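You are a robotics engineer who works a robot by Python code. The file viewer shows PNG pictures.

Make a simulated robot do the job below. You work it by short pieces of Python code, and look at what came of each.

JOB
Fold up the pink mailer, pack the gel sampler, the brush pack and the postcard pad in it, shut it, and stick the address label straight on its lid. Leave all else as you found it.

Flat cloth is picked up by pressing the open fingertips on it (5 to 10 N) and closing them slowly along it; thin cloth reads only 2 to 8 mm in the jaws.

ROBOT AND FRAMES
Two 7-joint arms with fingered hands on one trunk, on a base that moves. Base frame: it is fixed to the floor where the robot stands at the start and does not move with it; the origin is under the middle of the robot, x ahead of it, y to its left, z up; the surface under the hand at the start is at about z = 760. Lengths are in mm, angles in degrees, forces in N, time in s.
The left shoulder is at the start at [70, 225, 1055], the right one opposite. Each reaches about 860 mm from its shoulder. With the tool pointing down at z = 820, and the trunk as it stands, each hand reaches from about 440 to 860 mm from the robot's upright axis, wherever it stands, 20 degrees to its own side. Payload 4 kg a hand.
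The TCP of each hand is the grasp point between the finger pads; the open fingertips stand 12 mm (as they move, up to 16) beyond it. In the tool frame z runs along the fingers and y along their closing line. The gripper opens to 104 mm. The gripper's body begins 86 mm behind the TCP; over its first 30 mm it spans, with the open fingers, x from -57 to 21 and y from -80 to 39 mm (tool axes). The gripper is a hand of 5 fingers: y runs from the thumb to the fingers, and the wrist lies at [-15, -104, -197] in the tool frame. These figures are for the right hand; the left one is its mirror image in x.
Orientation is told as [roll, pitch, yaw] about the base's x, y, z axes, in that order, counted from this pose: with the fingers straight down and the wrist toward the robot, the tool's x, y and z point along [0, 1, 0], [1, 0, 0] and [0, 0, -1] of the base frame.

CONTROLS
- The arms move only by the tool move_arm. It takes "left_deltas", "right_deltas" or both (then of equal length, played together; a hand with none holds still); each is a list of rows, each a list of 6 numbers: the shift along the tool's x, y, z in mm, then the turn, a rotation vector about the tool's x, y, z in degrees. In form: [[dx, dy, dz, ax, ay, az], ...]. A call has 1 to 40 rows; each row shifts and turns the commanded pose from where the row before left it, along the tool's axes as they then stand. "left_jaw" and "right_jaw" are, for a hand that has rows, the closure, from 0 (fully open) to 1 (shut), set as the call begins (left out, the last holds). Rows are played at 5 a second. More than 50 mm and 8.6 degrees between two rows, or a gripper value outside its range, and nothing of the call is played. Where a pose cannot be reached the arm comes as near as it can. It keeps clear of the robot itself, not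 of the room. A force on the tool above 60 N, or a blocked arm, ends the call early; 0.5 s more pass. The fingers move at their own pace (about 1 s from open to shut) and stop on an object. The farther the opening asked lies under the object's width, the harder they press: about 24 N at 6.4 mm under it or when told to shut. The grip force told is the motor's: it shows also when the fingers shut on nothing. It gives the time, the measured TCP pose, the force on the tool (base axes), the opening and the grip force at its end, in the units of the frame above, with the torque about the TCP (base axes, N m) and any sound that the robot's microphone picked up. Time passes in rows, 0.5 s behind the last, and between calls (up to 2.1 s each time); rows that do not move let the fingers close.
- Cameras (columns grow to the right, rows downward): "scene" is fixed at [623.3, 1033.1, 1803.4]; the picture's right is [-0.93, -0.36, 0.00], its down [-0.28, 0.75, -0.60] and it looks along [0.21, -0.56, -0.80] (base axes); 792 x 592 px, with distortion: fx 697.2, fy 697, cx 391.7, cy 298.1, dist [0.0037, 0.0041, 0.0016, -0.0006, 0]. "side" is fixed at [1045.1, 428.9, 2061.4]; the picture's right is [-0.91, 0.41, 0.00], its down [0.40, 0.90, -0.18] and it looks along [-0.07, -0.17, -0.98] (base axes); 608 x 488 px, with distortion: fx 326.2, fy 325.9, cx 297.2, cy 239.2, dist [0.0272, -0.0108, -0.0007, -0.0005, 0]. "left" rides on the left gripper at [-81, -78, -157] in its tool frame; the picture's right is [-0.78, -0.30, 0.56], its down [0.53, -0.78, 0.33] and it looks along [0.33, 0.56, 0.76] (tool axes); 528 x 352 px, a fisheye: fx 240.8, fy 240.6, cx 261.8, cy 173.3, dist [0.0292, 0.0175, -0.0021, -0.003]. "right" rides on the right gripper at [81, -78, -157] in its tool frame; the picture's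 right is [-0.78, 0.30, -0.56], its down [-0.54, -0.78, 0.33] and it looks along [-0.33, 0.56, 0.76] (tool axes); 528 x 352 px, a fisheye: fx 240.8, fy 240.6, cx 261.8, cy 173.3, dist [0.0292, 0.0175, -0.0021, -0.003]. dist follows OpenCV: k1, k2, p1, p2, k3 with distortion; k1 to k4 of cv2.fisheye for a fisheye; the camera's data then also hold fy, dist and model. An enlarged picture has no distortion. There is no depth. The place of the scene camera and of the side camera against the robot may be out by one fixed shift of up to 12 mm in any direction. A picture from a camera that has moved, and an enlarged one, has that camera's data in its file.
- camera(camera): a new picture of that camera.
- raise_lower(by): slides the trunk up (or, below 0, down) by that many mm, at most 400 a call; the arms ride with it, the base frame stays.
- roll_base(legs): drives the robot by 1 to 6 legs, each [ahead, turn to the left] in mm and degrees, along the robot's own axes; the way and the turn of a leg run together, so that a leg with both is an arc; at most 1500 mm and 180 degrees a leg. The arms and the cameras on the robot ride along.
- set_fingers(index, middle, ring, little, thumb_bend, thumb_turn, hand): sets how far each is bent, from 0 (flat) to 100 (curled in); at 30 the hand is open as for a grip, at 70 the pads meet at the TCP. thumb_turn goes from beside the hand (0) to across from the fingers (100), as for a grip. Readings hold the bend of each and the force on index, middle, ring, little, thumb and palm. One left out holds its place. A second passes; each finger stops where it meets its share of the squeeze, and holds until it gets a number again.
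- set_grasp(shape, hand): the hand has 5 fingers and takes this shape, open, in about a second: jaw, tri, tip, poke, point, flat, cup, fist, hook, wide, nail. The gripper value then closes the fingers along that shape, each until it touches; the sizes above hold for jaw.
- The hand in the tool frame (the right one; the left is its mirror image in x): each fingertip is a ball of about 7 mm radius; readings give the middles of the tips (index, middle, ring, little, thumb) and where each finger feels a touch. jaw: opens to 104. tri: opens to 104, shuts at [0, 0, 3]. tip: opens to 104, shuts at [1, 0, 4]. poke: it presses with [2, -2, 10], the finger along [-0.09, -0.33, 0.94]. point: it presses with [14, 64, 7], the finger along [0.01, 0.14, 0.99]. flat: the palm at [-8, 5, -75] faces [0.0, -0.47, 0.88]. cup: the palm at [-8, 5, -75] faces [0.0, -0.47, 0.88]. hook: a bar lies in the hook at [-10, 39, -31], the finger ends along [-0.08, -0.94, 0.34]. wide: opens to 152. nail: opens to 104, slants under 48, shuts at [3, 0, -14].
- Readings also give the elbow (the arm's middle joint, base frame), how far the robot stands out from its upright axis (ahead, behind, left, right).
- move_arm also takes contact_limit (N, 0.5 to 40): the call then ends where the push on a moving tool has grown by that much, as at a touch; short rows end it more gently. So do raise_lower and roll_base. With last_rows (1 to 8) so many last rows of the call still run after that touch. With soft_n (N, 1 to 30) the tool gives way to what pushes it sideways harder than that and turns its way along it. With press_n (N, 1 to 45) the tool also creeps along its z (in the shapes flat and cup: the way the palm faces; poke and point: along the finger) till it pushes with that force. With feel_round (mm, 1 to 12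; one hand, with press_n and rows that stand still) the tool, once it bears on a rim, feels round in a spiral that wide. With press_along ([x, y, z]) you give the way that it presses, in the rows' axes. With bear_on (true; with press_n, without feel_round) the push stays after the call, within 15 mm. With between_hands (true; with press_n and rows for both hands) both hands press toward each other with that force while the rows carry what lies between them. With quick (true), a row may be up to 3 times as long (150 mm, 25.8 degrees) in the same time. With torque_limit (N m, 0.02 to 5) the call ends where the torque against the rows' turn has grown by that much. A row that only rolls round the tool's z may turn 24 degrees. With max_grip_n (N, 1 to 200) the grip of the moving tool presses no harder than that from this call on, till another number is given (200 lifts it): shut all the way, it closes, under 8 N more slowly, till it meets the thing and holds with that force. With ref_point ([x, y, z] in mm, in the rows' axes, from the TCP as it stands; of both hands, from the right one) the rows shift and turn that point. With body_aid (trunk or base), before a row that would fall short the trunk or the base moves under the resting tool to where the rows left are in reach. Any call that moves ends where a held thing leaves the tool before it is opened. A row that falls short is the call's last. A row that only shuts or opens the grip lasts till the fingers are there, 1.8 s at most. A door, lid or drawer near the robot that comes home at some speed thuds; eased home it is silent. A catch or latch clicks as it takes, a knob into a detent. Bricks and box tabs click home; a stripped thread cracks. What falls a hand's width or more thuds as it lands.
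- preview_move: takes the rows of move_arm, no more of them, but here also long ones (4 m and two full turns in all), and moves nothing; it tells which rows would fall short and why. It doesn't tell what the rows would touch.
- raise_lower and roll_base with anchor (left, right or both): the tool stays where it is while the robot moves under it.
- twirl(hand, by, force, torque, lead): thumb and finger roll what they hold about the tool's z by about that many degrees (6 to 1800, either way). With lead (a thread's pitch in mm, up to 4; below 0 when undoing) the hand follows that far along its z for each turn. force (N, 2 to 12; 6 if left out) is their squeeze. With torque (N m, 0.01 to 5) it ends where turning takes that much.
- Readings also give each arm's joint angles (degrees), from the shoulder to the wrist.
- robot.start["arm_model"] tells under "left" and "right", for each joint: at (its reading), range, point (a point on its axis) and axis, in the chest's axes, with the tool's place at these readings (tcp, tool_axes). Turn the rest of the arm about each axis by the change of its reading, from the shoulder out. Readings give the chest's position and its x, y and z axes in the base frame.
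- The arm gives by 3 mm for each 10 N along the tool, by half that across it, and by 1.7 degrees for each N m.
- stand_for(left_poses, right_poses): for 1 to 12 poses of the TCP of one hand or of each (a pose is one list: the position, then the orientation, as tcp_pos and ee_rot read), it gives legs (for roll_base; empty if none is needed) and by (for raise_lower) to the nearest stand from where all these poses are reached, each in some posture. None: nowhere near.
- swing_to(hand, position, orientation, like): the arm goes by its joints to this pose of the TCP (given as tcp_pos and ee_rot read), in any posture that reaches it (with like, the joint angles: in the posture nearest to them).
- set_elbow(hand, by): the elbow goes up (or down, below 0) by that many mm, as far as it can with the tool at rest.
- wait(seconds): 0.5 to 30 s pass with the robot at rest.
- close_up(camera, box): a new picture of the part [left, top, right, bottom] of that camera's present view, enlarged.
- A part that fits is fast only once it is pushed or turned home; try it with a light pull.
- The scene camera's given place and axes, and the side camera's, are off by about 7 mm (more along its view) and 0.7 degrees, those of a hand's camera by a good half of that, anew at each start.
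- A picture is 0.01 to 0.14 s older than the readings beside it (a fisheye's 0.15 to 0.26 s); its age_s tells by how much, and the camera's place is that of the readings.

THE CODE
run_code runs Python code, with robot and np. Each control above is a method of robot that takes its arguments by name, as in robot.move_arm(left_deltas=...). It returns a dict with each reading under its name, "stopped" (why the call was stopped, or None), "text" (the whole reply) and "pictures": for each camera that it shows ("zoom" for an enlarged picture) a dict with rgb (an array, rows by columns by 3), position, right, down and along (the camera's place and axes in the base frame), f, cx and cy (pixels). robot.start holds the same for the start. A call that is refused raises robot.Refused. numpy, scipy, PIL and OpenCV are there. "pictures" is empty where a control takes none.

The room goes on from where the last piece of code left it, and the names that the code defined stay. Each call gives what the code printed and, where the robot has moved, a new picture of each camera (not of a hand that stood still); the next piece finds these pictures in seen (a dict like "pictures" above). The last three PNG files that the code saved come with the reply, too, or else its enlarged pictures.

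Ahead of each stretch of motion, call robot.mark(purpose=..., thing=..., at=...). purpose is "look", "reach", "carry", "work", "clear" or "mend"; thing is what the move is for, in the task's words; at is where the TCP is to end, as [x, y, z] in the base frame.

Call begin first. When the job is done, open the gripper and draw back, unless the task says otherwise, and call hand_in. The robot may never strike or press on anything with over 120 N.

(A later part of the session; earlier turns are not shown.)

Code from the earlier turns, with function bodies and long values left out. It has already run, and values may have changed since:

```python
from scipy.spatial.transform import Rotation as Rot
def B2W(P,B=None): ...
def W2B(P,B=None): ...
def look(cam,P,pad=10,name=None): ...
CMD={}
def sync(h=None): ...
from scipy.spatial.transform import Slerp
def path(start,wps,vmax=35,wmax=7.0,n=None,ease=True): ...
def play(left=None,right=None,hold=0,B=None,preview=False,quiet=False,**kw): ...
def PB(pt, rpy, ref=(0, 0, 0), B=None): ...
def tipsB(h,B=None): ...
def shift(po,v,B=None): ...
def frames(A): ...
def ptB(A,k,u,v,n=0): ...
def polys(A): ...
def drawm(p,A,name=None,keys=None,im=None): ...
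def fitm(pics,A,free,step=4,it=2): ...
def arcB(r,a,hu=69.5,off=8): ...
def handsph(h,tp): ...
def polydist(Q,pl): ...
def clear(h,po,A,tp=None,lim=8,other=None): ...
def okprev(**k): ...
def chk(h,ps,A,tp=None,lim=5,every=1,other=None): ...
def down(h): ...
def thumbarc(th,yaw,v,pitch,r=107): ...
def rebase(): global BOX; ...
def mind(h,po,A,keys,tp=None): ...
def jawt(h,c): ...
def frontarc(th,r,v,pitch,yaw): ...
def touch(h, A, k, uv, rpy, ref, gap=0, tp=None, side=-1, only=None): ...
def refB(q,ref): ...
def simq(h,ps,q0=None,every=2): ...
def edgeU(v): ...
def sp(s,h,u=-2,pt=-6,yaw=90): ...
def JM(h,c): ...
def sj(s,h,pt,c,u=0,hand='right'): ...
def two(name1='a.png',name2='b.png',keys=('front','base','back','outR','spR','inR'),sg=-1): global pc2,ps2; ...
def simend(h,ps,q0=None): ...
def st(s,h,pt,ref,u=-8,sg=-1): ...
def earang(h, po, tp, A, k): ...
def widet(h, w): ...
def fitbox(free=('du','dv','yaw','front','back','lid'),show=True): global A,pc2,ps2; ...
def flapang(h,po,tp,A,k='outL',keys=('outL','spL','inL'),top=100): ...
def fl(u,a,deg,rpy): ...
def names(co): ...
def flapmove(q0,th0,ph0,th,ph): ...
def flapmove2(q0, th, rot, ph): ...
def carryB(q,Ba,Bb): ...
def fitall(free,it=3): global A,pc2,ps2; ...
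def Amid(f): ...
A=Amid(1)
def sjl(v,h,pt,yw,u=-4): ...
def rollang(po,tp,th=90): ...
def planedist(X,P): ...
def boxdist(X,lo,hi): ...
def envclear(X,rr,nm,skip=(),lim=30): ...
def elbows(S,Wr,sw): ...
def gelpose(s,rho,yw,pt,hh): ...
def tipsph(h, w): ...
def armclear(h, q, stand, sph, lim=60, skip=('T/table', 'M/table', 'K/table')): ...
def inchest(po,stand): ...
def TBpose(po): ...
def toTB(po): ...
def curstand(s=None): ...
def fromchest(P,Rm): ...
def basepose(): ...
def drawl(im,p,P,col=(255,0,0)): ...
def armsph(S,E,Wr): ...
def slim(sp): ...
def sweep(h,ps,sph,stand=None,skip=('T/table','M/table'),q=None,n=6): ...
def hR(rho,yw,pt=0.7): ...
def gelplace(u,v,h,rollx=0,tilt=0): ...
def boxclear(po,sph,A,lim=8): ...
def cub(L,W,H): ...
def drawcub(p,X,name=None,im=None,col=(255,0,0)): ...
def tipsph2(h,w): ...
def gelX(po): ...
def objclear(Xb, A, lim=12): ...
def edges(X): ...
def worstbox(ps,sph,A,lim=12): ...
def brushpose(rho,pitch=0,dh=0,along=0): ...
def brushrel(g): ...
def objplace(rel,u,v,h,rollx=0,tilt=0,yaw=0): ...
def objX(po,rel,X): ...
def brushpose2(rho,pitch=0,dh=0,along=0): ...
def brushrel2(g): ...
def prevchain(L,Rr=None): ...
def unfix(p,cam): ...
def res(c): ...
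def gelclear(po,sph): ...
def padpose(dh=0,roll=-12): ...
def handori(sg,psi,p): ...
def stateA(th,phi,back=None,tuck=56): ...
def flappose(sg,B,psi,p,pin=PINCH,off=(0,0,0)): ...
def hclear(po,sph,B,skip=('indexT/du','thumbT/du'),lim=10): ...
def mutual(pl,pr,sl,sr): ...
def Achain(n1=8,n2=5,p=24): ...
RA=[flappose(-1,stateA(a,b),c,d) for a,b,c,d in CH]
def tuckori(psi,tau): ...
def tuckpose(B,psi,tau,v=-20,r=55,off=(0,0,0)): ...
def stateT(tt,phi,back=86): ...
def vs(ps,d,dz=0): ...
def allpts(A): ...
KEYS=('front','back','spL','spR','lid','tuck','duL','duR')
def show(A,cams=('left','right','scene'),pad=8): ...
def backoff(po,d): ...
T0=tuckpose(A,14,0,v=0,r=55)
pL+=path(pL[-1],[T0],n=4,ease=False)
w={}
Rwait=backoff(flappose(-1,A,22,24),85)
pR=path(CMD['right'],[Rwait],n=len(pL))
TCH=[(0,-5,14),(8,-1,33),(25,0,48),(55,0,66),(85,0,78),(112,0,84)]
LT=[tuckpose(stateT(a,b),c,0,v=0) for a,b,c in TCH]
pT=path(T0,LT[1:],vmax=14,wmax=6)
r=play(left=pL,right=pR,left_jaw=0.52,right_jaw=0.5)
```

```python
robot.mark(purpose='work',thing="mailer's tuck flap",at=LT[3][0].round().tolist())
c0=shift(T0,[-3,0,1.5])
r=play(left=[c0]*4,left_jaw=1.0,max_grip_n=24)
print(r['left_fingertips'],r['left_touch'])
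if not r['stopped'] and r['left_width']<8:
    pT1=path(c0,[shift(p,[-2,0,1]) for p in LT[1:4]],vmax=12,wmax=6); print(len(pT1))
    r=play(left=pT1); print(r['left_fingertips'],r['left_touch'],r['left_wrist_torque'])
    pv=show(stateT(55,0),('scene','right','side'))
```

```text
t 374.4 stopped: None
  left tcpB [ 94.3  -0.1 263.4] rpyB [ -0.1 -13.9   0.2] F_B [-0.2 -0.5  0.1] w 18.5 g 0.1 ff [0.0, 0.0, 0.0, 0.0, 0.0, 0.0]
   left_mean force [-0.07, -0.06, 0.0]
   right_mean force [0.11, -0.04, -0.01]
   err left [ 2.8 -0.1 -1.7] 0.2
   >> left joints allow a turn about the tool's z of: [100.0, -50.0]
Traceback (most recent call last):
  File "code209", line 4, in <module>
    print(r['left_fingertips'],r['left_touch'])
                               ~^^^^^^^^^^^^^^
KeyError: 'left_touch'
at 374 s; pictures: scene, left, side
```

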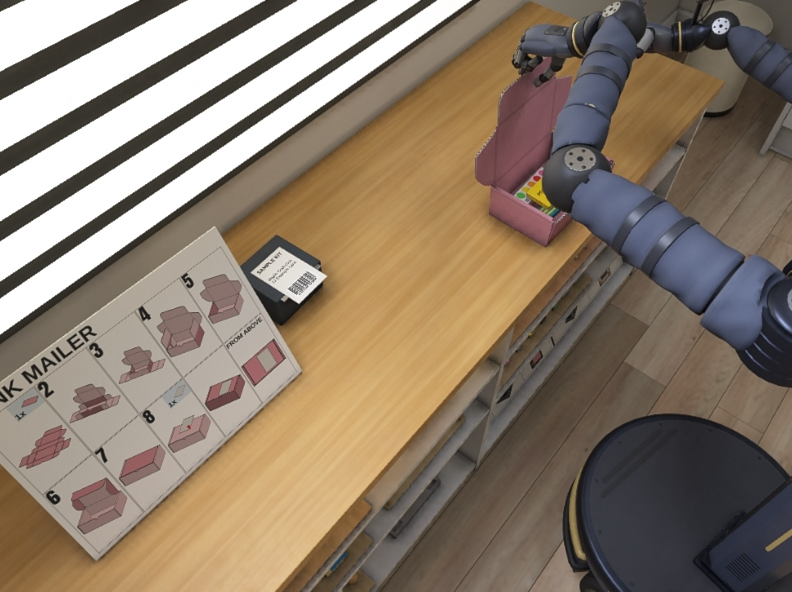

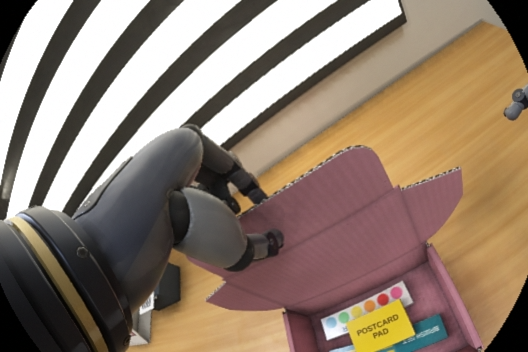

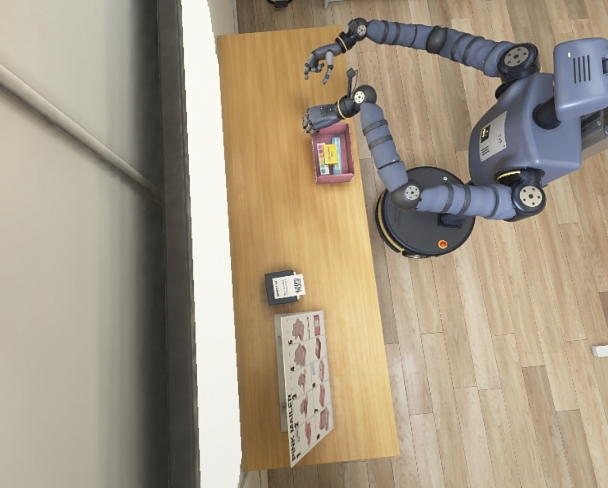

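```python
r=play(left=[c0],left_jaw=1.0)
print(r['left_fingertips'],r.get('left_touch'))
if not r['stopped'] and r['left_width']<8 and r['left_finger forces'][0]>5:
    pT1=path(c0,[shift(p,[-2,0,1]) for p in LT[1:4]],vmax=12,wmax=6); print(len(pT1))
    r=play(left=pT1); print(r['left_fingertips'],r.get('left_touch'),r['left_wrist_torque'])
    pv=show(stateT(55,0),('scene','right','side'))
```

```text
t 375.6 stopped: None
  left tcpB [ 94.2   1.7 263.5] rpyB [ -0.2 -13.7   0.2] F_B [ 0.3  0.  -0.6] w 0.2 g 24.2 ff [21.8, 0.1, 0.0, 0.1, 21.6, 0.1]
   left_mean force [-0.11, 0.3, -0.18]
   right_mean force [-0.1, 0.13, 0.18]
   err left [ 2.7  1.7 -1.6] 0.4
   >> left joints allow a turn about the tool's z of: [100.0, -50.0]
[[-1.9, 4.2, 3.9], [8.9, -3.9, -51.4], [24.8, -6.7, -59.2], [36.1, -7.5, -65.5], [-0.7, -7.0, 2.0]] [[-2.1, 0.7, 2.9], None, None, None, [-0.2, -3.2, 4.6]]
11
t 378.3 stopped: None
  left tcpB [ 24.3   0.8 242.5] rpyB [ -0.5 -66.1   0.2] F_B [-0.5  0.7  5.8] w 0.2 g 23.5 ff [25.3, 0.0, 0.1, 0.1, 21.0, 0.0]
   err left [-0.   0.8  2.2] 0.4
   >> left joints allow a turn about the tool's z of: [120.0, -70.0]
[[-1.2, 5.8, 3.8], [8.7, -2.8, -57.4], [24.3, -5.0, -65.1], [37.1, -5.8, -71.3], [0.8, -5.7, 1.7]] [[-1.7, 1.0, 1.7], None, None, None, [0.6, -0.7, 4.0]] [0.0, 0.04, 0.01]
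at 378 s; pictures: scene, left, side, z1.png, z2.png, z3.png
```

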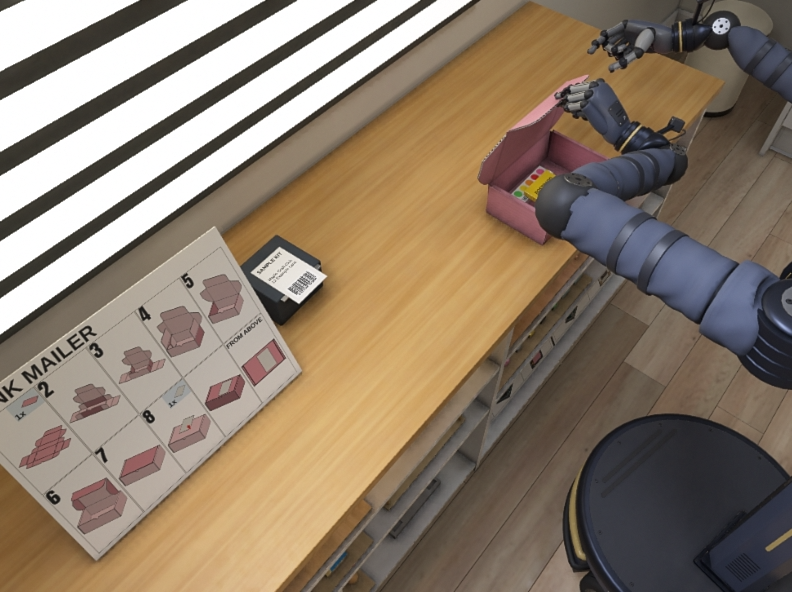

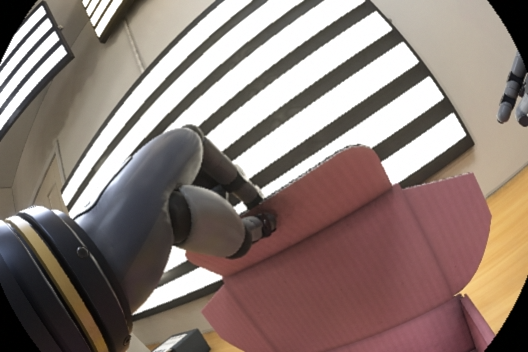

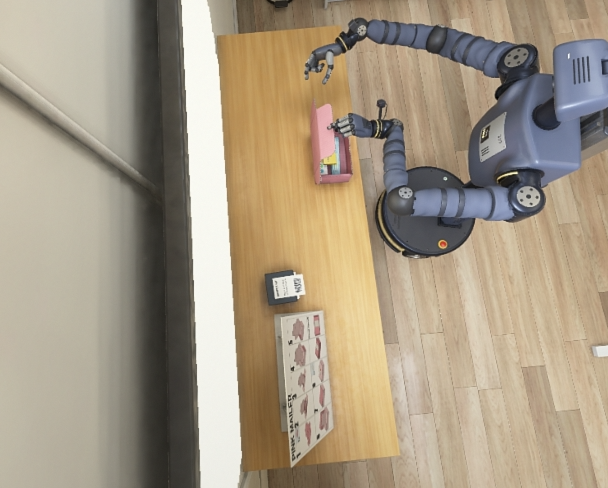

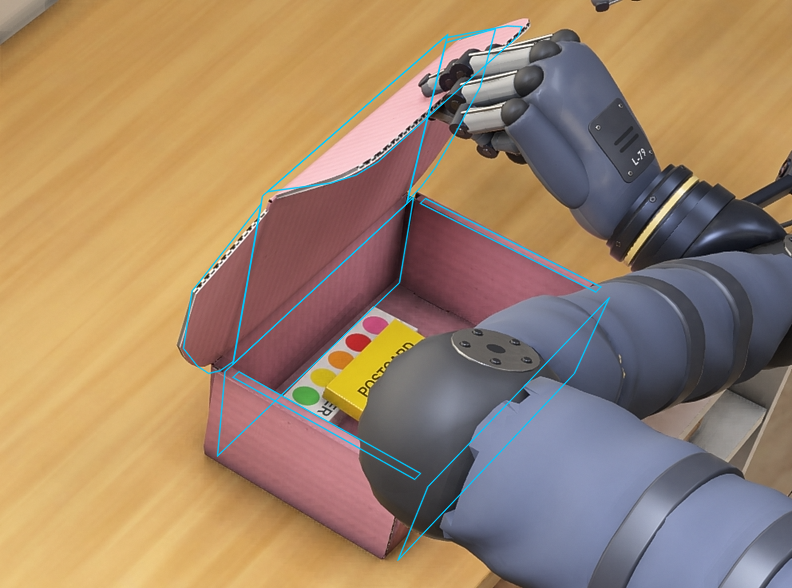

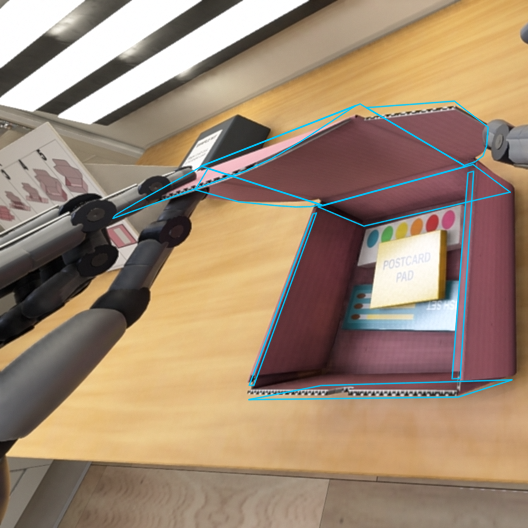

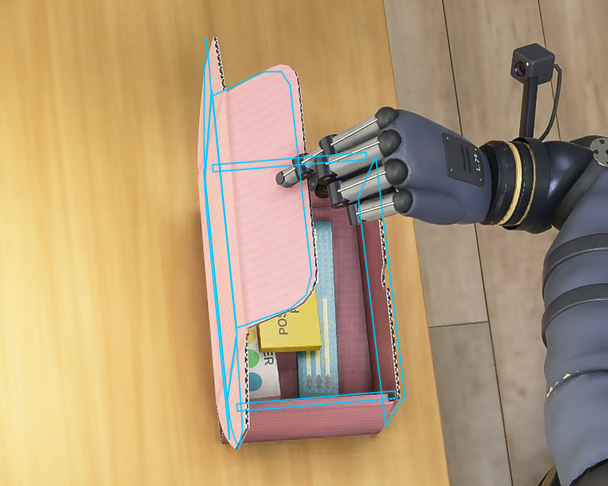

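```python
B0=stateT(50,5); B0['du']=7
pics=[look(c,allpts(B0),pad=8) for c in('scene','side','right')]
B1=fitm(pics,B0,['du','dv','yaw','back','lid','tuck'],it=2)
for p,n in zip(pics,('z1.png','z2.png','z3.png')): drawm(p,B1,n,keys=KEYS)
Rt,tt=frames(B1)['tuck']; print((tipsB('left')[[0,4]]-tt)@Rt, ptB(B1,'lid',275,0))
```

```text
{'pitch': 0.0, 'dh': 0.0, 'du': 5.6, 'front': 85.7, 'dv': 0.6, 'yaw': -0.8, 'back': 86.1, 'lid': 9.2, 'outL': 90.0, 'outR': 90.0, 'duR': 2.9, 'feR': 89.0, 'beR': 89.0, 'spR': 90.0, 'inR': 88.0, 'beL': 90.0, 'feL': 90.0, 'roll': 0.0, 'spL': 90.0, 'inL': 89.0, 'tuck': 50.3}
[[329.   -0.7 -12.1]
 [329.    1.2  -0.4]] [ 67.8  -0.3 205.8]
at 378 s; pictures: z1.png, z2.png, z3.png
```

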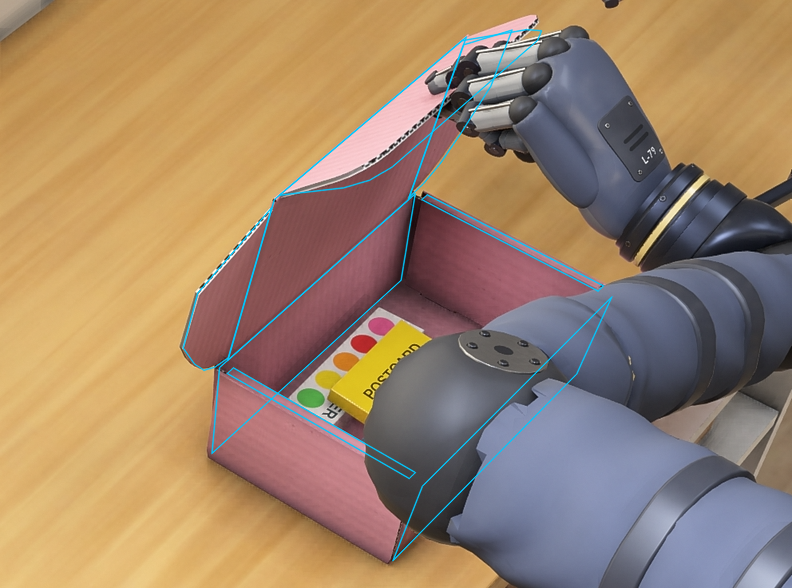

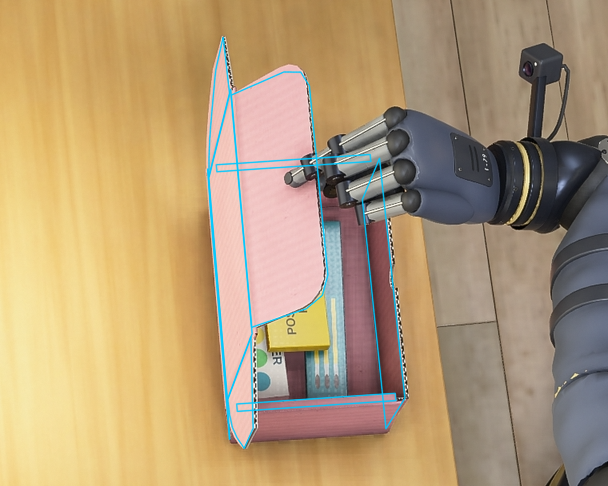

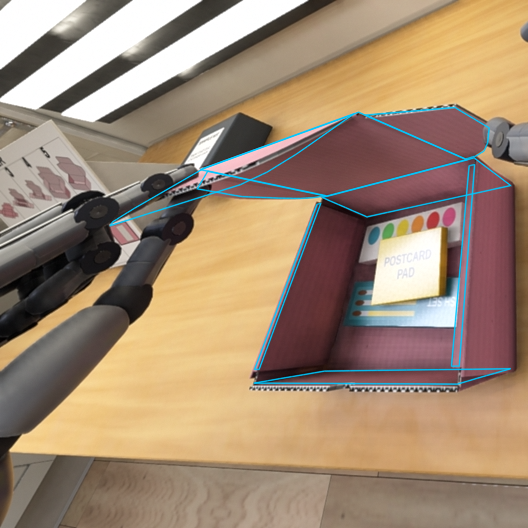

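```python
CR=np.array([71.,0,205.])
def tuckarc(a,psi,r=54.4): 
    return PB(CR+r*np.array([-np.sin(np.radians(a)),0,np.cos(np.radians(a))]),tuckori(psi,0),(0,0,3))
pT2=path(CMD['left'],[tuckarc(a,p) for a,p in((65,71),(82,77),(100,83),(117,88))],vmax=10,wmax=5); print(len(pT2)); okprev(left=pT2)
r=play(left=pT2); print(r['left_fingertips'],r.get('left_touch'),r['left_wrist_torque'],r['left_joint angles'])
B0=dict(B1); B0['tuck']=112
pics=[look(c,allpts(B0),pad=8) for c in('scene','side','right')]
B2=fitm(pics,B0,['du','dv','yaw','back','lid'],it=2)
for p,n in zip(pics,('z1.png','z2.png','z3.png')): drawm(p,B2,n,keys=KEYS)
Rt,tt=frames(B2)['tuck']; print((tipsB('left')[[0,4]]-tt)@Rt, ptB(B2,'lid',275,0))
```

```text
9
t 380.5 stopped: None
  left tcpB [ 17.4   0.5 185.7] rpyB [-33.6 -89.1  33.7] F_B [-1.6  1.8 11.9] w 0.2 g 23.7 ff [38.9, 0.0, 0.1, 0.1, 26.6, 0.0]
   err left [-2.2  0.5  5.3] 1.3
   >> left joints allow a turn about the tool's z of: [160.0, -80.0]
[[-0.8, 5.2, 3.6], [8.7, -2.8, -57.4], [24.3, -5.0, -65.1], [37.1, -5.8, -71.3], [0.8, -6.3, 3.6]] [[-1.1, 2.9, 6.5], None, None, None, [-0.5, -6.2, -6.6]] [-0.18, -0.51, -0.04] [65.8, 3.5, -109.2, 74.7, -53.0, -105.5, 110.3]
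{'pitch': 0.0, 'dh': 0.0, 'du': 6.2, 'front': 85.7, 'dv': 0.5, 'yaw': -1.0, 'back': 85.9, 'lid': 8.6, 'outL': 90.0, 'outR': 90.0, 'duR': 2.9, 'feR': 89.0, 'beR': 89.0, 'spR': 90.0, 'inR': 88.0, 'beL': 90.0, 'feL': 90.0, 'roll': 0.0, 'spL': 90.0, 'inL': 89.0, 'tuck': 112.0}
[[325.9  -0.5  -8.5]
 [331.2   1.    1.7]] [ 70.4  -0.6 205.9]
at 381 s; pictures: scene, left, side, z1.png, z2.png, z3.png
```

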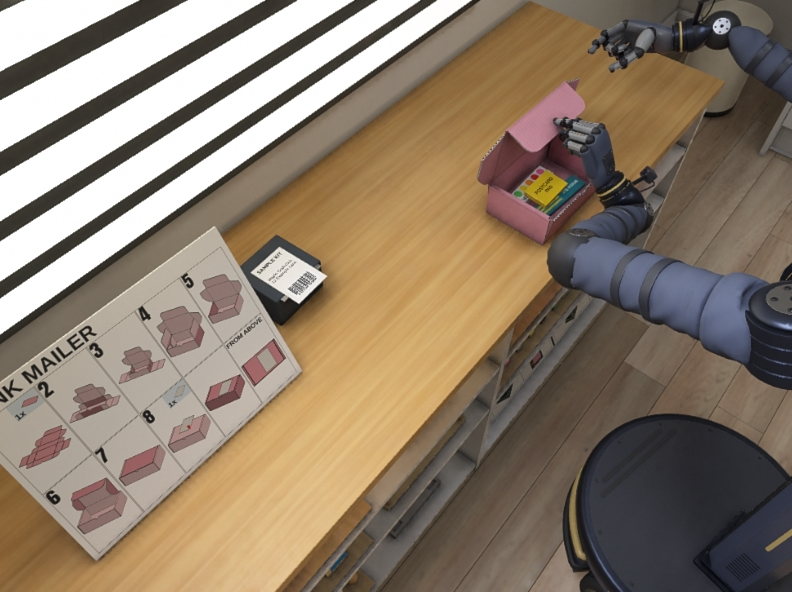

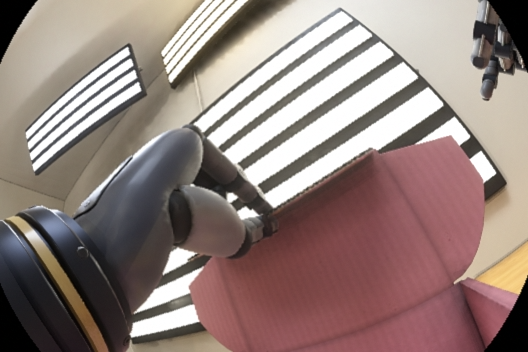

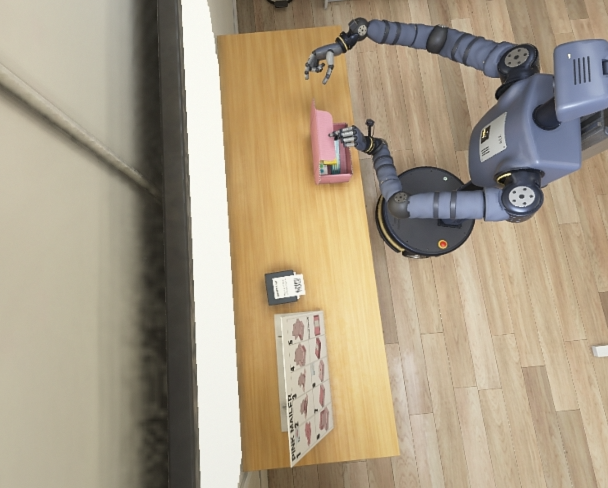

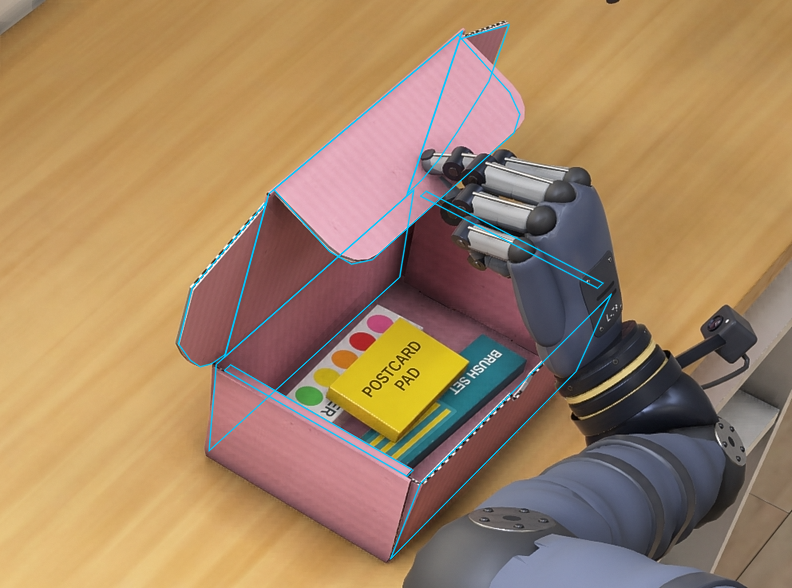

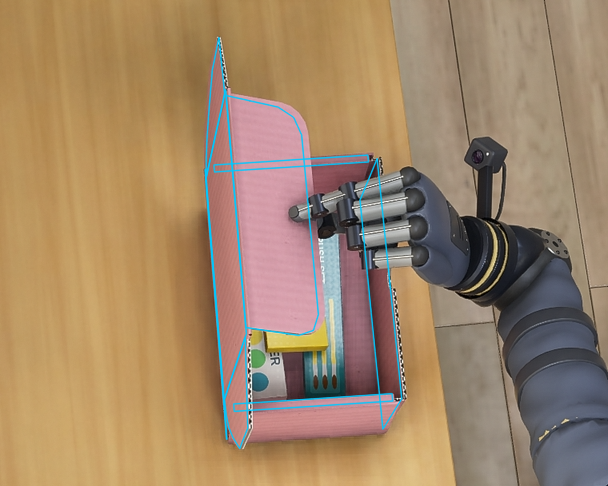

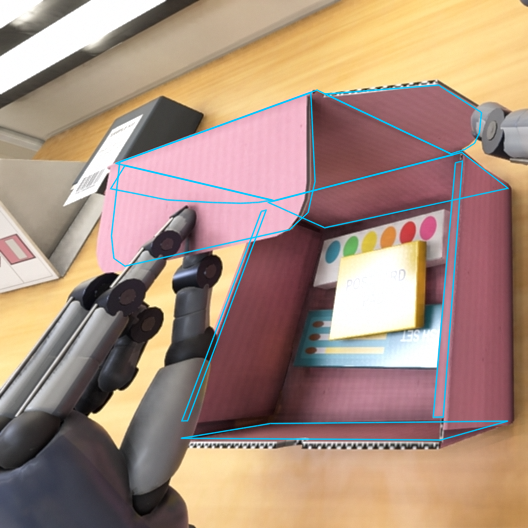

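```python
A=dict(B2); rebase(); A['tuck']=55; A['lid']=4; A['back']=84
sync('left')
Lwait=backoff(flappose(1,A,22,24),70)
w1=PB((12,0,192),tuckori(86,0)); w2=PB((0,0,212),tuckori(83,0)); w3=PB((-45,8,226),tuckori(78,0))
mid=(B2W([-45,140,220]),Slerp([0,1],Rot.from_matrix([w3[1],Lwait[1]]))(0.55).as_matrix())
pL=path(CMD['left'],[w1],n=3,ease=False)+path(w1,[w2,w3],n=4,ease=False)+path(w3,[mid,Lwait],vmax=33,wmax=7.5)
w={}
for po in pL[6:]:
    for k,v in hclear(po,tipsph2('left',54),A,skip=(),lim=25).items(): w[k]=min(w.get(k,99),v)
print(len(pL),w); print(simend('left',pL)); okprev(left=pL)
robot.mark(purpose='reach',thing="mailer's left dust flap",at=Lwait[0].round().tolist())
r=play(left=pL,left_jaw=0.5); print(r['left_joint angles'])
pics=[look(c,allpts(A),pad=8) for c in('scene','side','right','left')]
A=fitm(pics,A,['du','dv','yaw','back','lid','tuck'],it=2)
for p,n in zip([pics[0],pics[2],pics[3]],('z1.png','z2.png','z3.png')): drawm(p,A,n,keys=KEYS)
```

```text
BOX TB [664.2 162.9   0. ] -1.57
22 {}
(True, 5, [65, 63, -77, 110, 15, -31, 142])
t 385.5 stopped: None
  left tcpB [ 59.9 214.9 189.6] rpyB [-65.2   1.3  21.9] F_B [ 0.3 -0.3 -0.2] w 53.3 g 0.1 ff [0.0, 0.0, 0.1, 0.1, 0.1, 0.0]
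   err left [ 4.8 -0.4 -5.3] 1.5
   >> left joints allow a turn about the tool's z of: [360.0, -130.0]
[46.1, 58.1, -52.9, 108.5, 26.6, -34.5, 121.3]
{'pitch': 0.0, 'dh': 0.0, 'du': -1.0, 'front': 85.7, 'dv': -0.5, 'yaw': 0.2, 'back': 83.2, 'lid': 1.8, 'outL': 90.0, 'outR': 90.0, 'duR': 2.9, 'feR': 89.0, 'beR': 89.0, 'spR': 90.0, 'inR': 88.0, 'beL': 90.0, 'feL': 90.0, 'roll': 0.0, 'spL': 90.0, 'inL': 89.0, 'tuck': 53.0}
at 386 s; pictures: scene, left, side, z1.png, z2.png, z3.png
```

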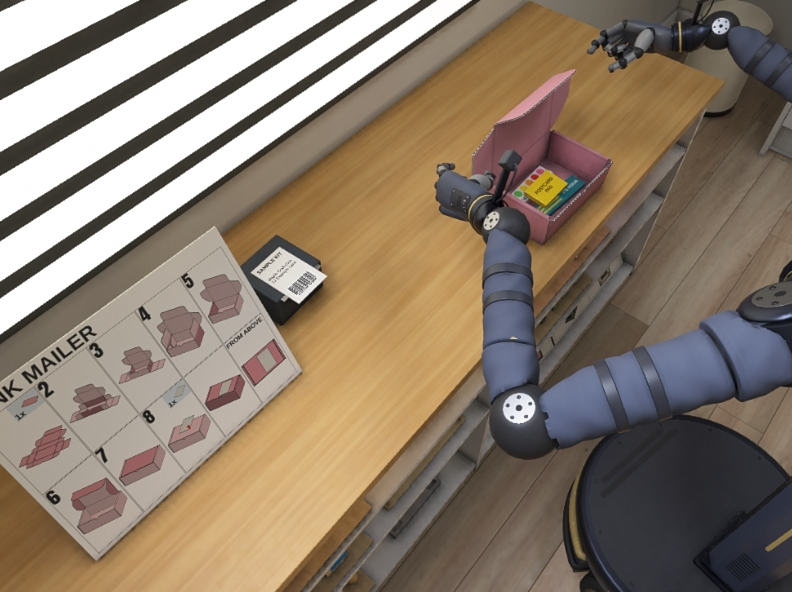

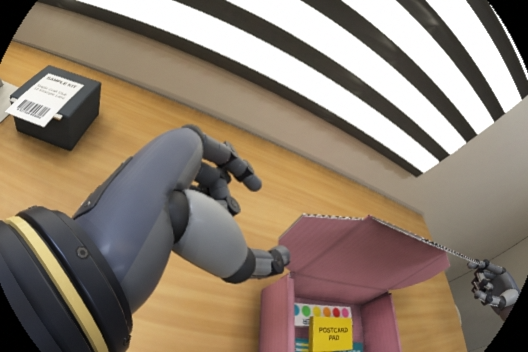

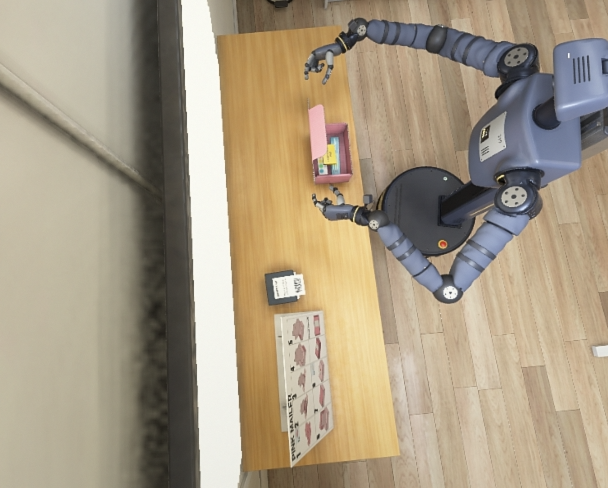

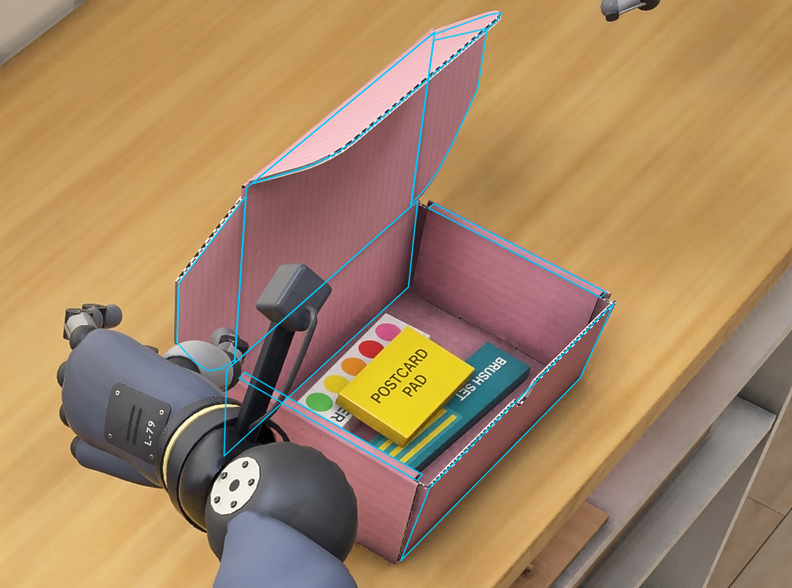

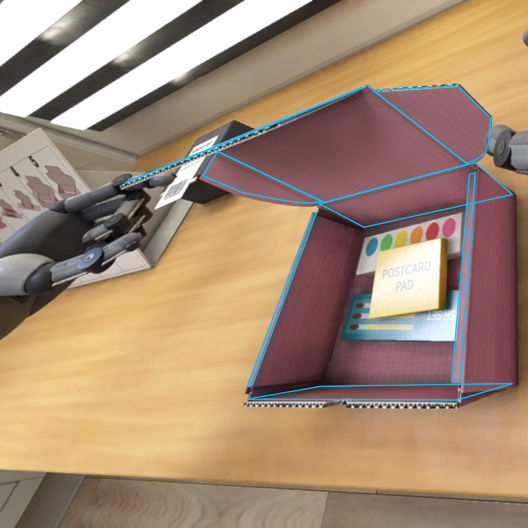

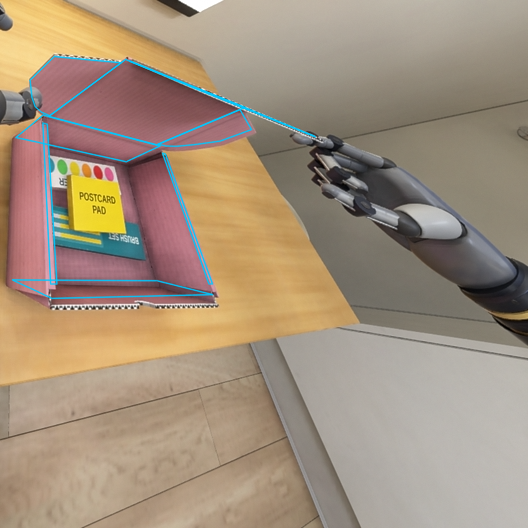

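```python
rebase(); sync()
PINCH=(234,155)
gl=flappose(1,A,20,24,PINCH); gr=flappose(-1,A,20,24,PINCH)
pL=path(CMD['left'],[backoff(gl,35),gl],n=7); pR=path(CMD['right'],[backoff(gr,35),gr],n=7)
for h,ps in(('left',pL),('right',pR)):
    w={}
    for po in ps:
        for k,v in hclear(po,tipsph2(h,50),A,skip=(),lim=14).items(): w[k]=min(w.get(k,99),v)
    print(h,w)
okprev(left=pL,right=pR)
robot.mark(purpose='reach',thing="mailer's dust flaps",at=gl[0].round().tolist())
r=play(left=pL,right=pR)
for c,n,sg in(('left','z1.png',1),('right','z2.png',-1)):
    p=look(c,B2W([[60,sg*100,120],[110,sg*100,210],[60,sg*185,120],[120,sg*185,200],[40,sg*170,200]]),pad=10); drawm(p,A,n,keys=KEYS)
p=look('side',B2W([[-80,200,0],[130,200,200],[130,-200,200],[-80,-200,200]]),pad=4); drawm(p,A,'z3.png',keys=KEYS)
```

```text
BOX TB [663.2 162.4   0. ] -1.41
left {'middleK/duL': 9}
right {'middleK/duR': 9}
t 387.4 stopped: None
  left tcpB [ 84.8 157.7 164.2] rpyB [-66.   -0.1  20.1] F_B [ 0.1  0.3 -0.4] w 53.3 g 0.1 ff [0.0, 0.1, 0.1, 0.0, 0.0, 0.1]
  right tcpB [  82.  -157.3  164.5] rpyB [ 66.   -0.1 -20. ] F_B [0.5 0.5 1. ] w 50.2 g 0.0 ff [0.0, 0.0, 0.1, 0.0, 0.1, 0.0]
   err left [-0.4 -0.3 -1.8] 0.1
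   err right [-0.4  0.7 -1.8] 0.1
   >> left joints allow a turn about the tool's z of: [360.0, -140.0]
   >> right joints allow a turn about the tool's z of: [90.0, -60.0]
at 387 s; pictures: scene, right, left, side, z1.png, z2.png, z3.png
```

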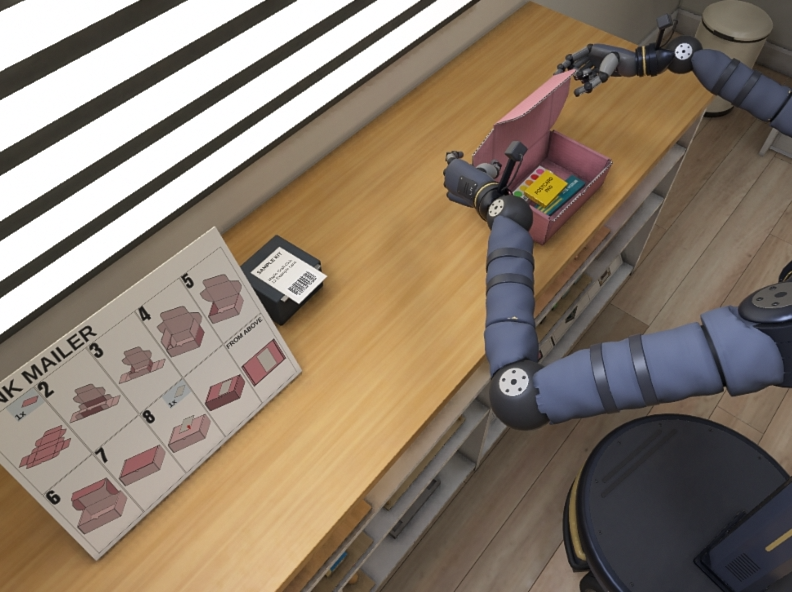

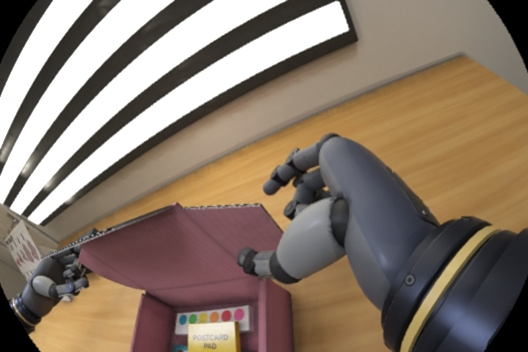

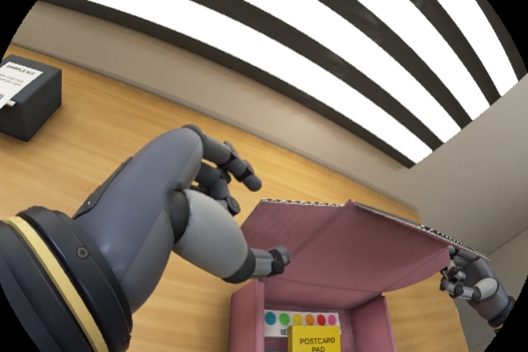

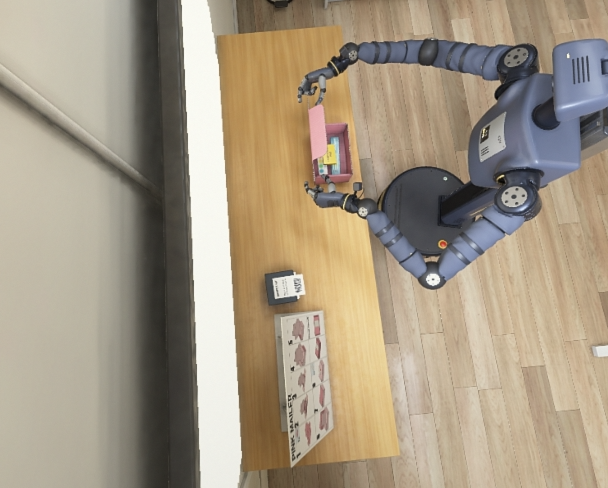

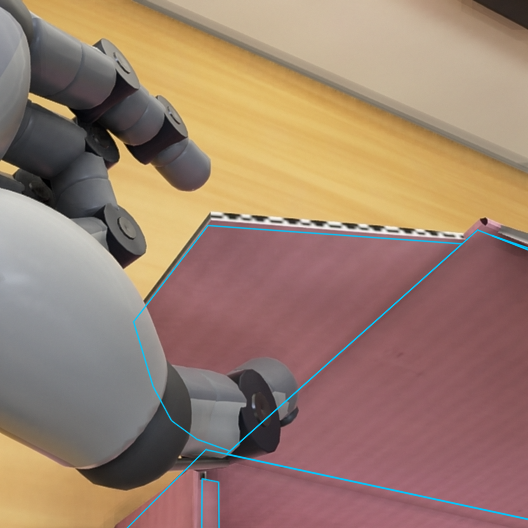

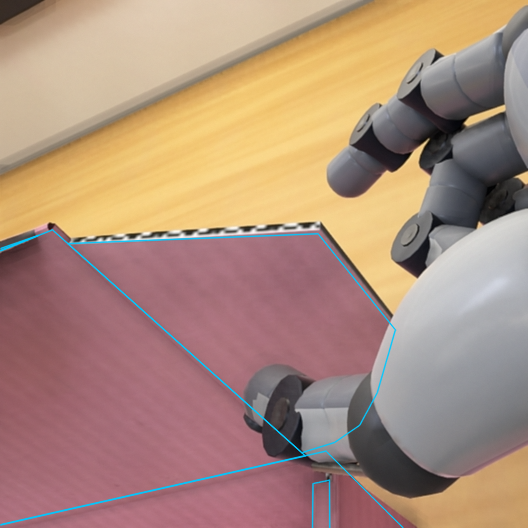

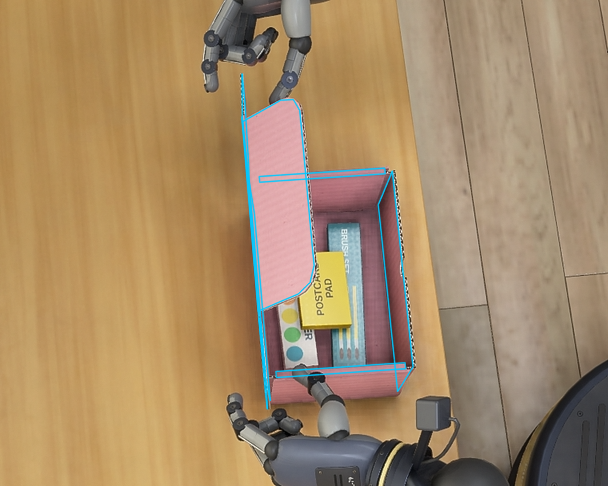

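```python
robot.mark(purpose='work',thing="mailer's dust flaps",at=gl[0].round().tolist())
r=play(left=[CMD['left']],right=[CMD['right']],left_jaw=1.0,right_jaw=1.0,max_grip_n=16)
for h,k in(('left','duL'),('right','duR')):
    Rt,tt=frames(A)[k]; print(h,r[h+'_fingertips'],r.get(h+'_touch'),(tipsB(h)[[0,4]]-tt)@Rt)
for c,n,sg in(('left','z1.png',1),('right','z2.png',-1)):
    p=look(c,B2W([[60,sg*100,120],[110,sg*100,210],[60,sg*185,120],[120,sg*185,200],[40,sg*170,200]]),pad=10); drawm(p,A,n,keys=KEYS)
```

```text
t 390.5 stopped: None
  left tcpB [ 84.9 157.4 163.7] rpyB [-66.   0.  20.] F_B [-0.1 -0.5  0.1] w 0.0 g 16.2 ff [14.5, 0.0, 0.0, 0.1, 14.5, 0.0]
  right tcpB [  82.  -157.5  164.4] rpyB [ 66.   0. -20.] F_B [1.  0.2 0.2] w 0.0 g 16.4 ff [14.1, 0.1, 0.0, 0.1, 14.0, 0.0]
   left_mean force [-0.1, -0.04, -0.08]
   right_mean force [0.11, 0.13, -0.03]
   err left [-0.2 -0.6 -2.3] 0.0
   err right [-0.4  0.4 -1.9] 0.0
   >> left joints allow a turn about the tool's z of: [360.0, -140.0]
   >> right joints allow a turn about the tool's z of: [90.0, -60.0]
left [[-2.0, 3.4, 4.0], [8.2, -3.3, -54.4], [25.7, -6.4, -61.4], [36.0, -6.8, -66.9], [0.0, -9.4, 3.8]] [[-1.5, -0.9, 1.0], None, None, None, [-0.3, -5.2, 4.3]] [[233.6 154.4  -3.4]
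 [230.7 150.9   8.7]]
right [[2.1, 3.0, 3.7], [-7.9, -2.8, -54.6], [-23.9, -5.9, -63.0], [-35.5, -6.6, -68.5], [0.0, -10.3, 3.7]] [[2.0, -0.6, 3.2], None, None, None, [-0.1, -4.9, 4.5]] [[ 234.2 -154.5   -2.7]
 [ 231.1 -151.4   10. ]]
at 390 s; pictures: scene, right, left, side, z1.png, z2.png
```

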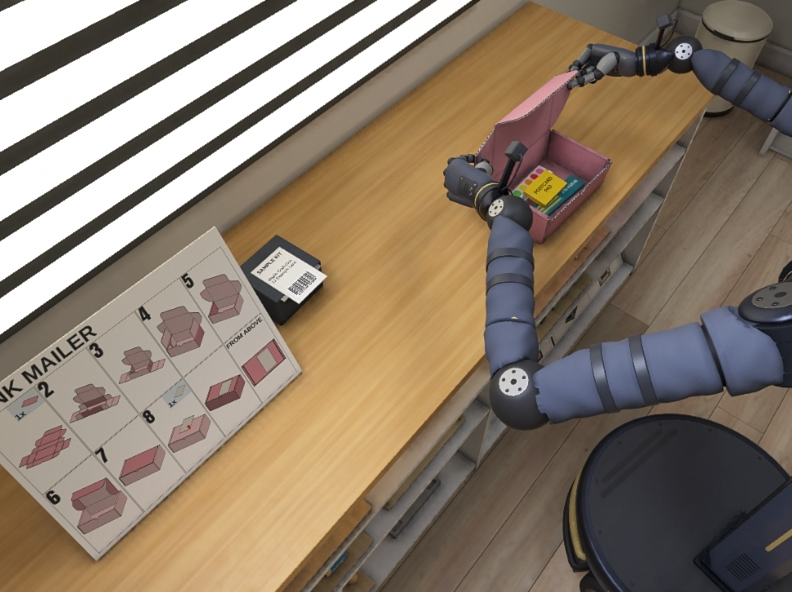

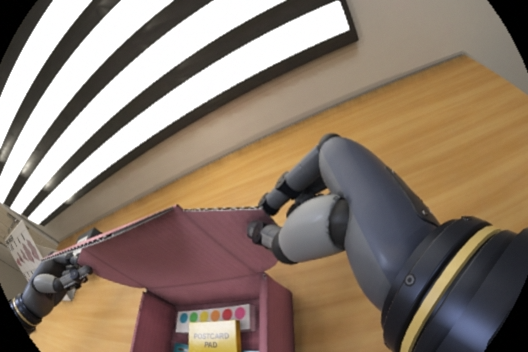

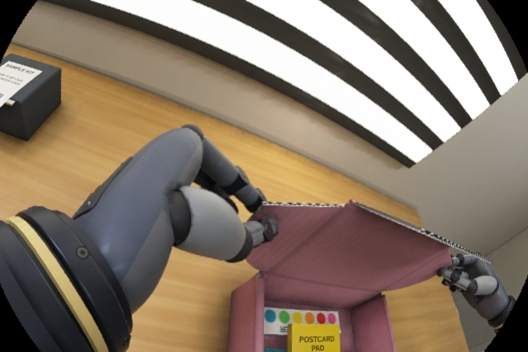

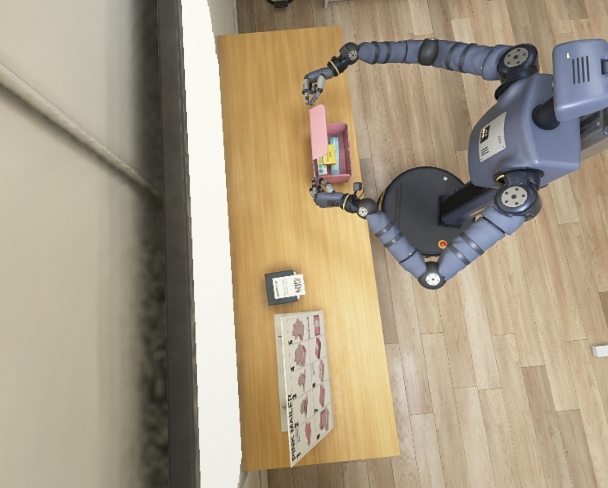

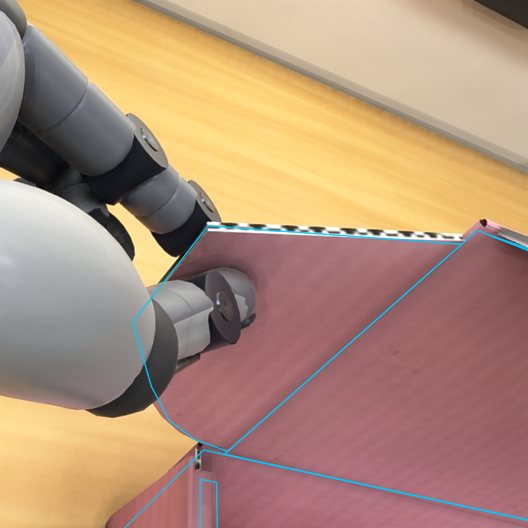

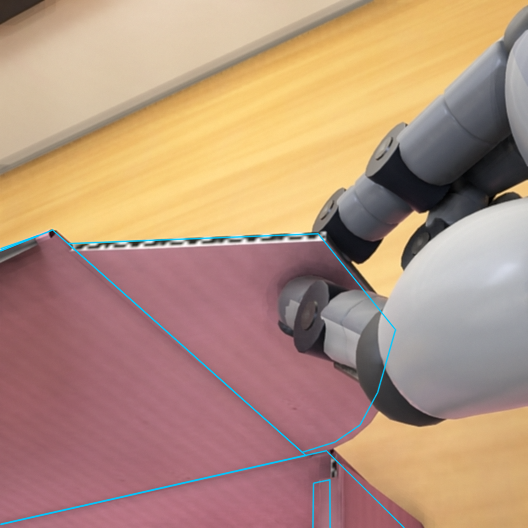

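```python
REF={'left':np.array([-1,-3.0,3.9]),'right':np.array([1,-3.6,3.7])}
PIN={}
for h,k,sg in(('left','duL',1),('right','duR',-1)):
    B=dict(A);B[k]=0; Rt,tt=frames(B)[k]; x=(refB(CMD[h],REF[h])-tt)@Rt; r_=np.hypot(abs(x[1])-101,x[2]); PIN[h]=(x[0],101+r_); print(h,x,np.degrees(np.arctan2(x[2],abs(x[1])-101)))
def stA(th,phi,back):
    B=dict(A); B.update(back=back,lid=90+phi-back,duL=th,duR=th); return B
def fp(h,th,phi,back,psi,p=24,dr=0):
    sg=1 if h=='left' else -1; c=ptB(stA(th,phi,back),'duL' if sg>0 else 'duR',PIN[h][0],sg*(PIN[h][1]+dr)); return PB(c,handori(sg,psi,p),REF[h])
phi0=A['back']+A['lid']-90; bk=A['back']; print(phi0,bk,PIN)
S1=[(14,phi0+0.3,bk,27,24,-1),(25,phi0+0.6,bk,36,24,-1.5),(40,phi0+1,bk,47,24,-1.5),(55,phi0+1.3,bk,55,24,-1)]
pL=path(CMD['left'],[fp('left',*s) for s in S1],n=9); pR=path(CMD['right'],[fp('right',*s) for s in S1],n=9)
okprev(left=pL,right=pR)
r=play(left=pL,right=pR)
for h in('left','right'): print(h,r[h+'_fingertips'][0],r[h+'_fingertips'][4],r.get(h+'_touch'),r[h+'_wrist_torque'])
B0=stA(55,phi0+1,bk); pv=show(B0,('left','right','side'))
```

```text
left [234.5 153.2   2.6] 2.861266131533207
right [ 234.5 -153.1    6. ] 6.544660547730328
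-5.07357341020392 83.1549330347438 {'left': (np.float64(234.52195910744882), np.float64(153.31356905710732)), 'right': (np.float64(234.54760043757153), np.float64(153.48731547770507))}
t 392.7 stopped: None
  left tcpB [ 39.8 137.5 166.7] rpyB [-66.   -0.1  55.4] F_B [ 0.7  3.6 -0.5] w 0.0 g 16.3 ff [16.5, 0.0, 0.1, 0.0, 13.7, 0.1]
  right tcpB [  40.6 -137.4  168.3] rpyB [ 66.2  -0.1 -55.2] F_B [-0.1 -3.2 -1.2] w 0.0 g 15.9 ff [16.2, 0.1, 0.1, 0.0, 13.6, 0.0]
   err left [-0.9  2.3 -2. ] 0.4
   err right [-0.4 -1.8 -0.4] 0.3
   >> left joints allow a turn about the tool's z of: [210.0, -110.0]
   >> right joints allow a turn about the tool's z of: [130.0, -340.0]
left [-2.0, 3.4, 4.0] [0.0, -9.4, 3.8] [[-2.2, -1.4, 3.9], None, None, None, [-0.4, -3.9, 3.4]] [-0.02, -0.01, 0.03]
right [2.1, 3.0, 3.7] [-0.2, -9.7, 2.0] [[2.0, -1.3, 3.1], None, None, None, [-0.1, -3.7, 2.7]] [0.03, 0.02, -0.04]
at 393 s; pictures: scene, right, left, side, z1.png, z2.png, z3.png
```

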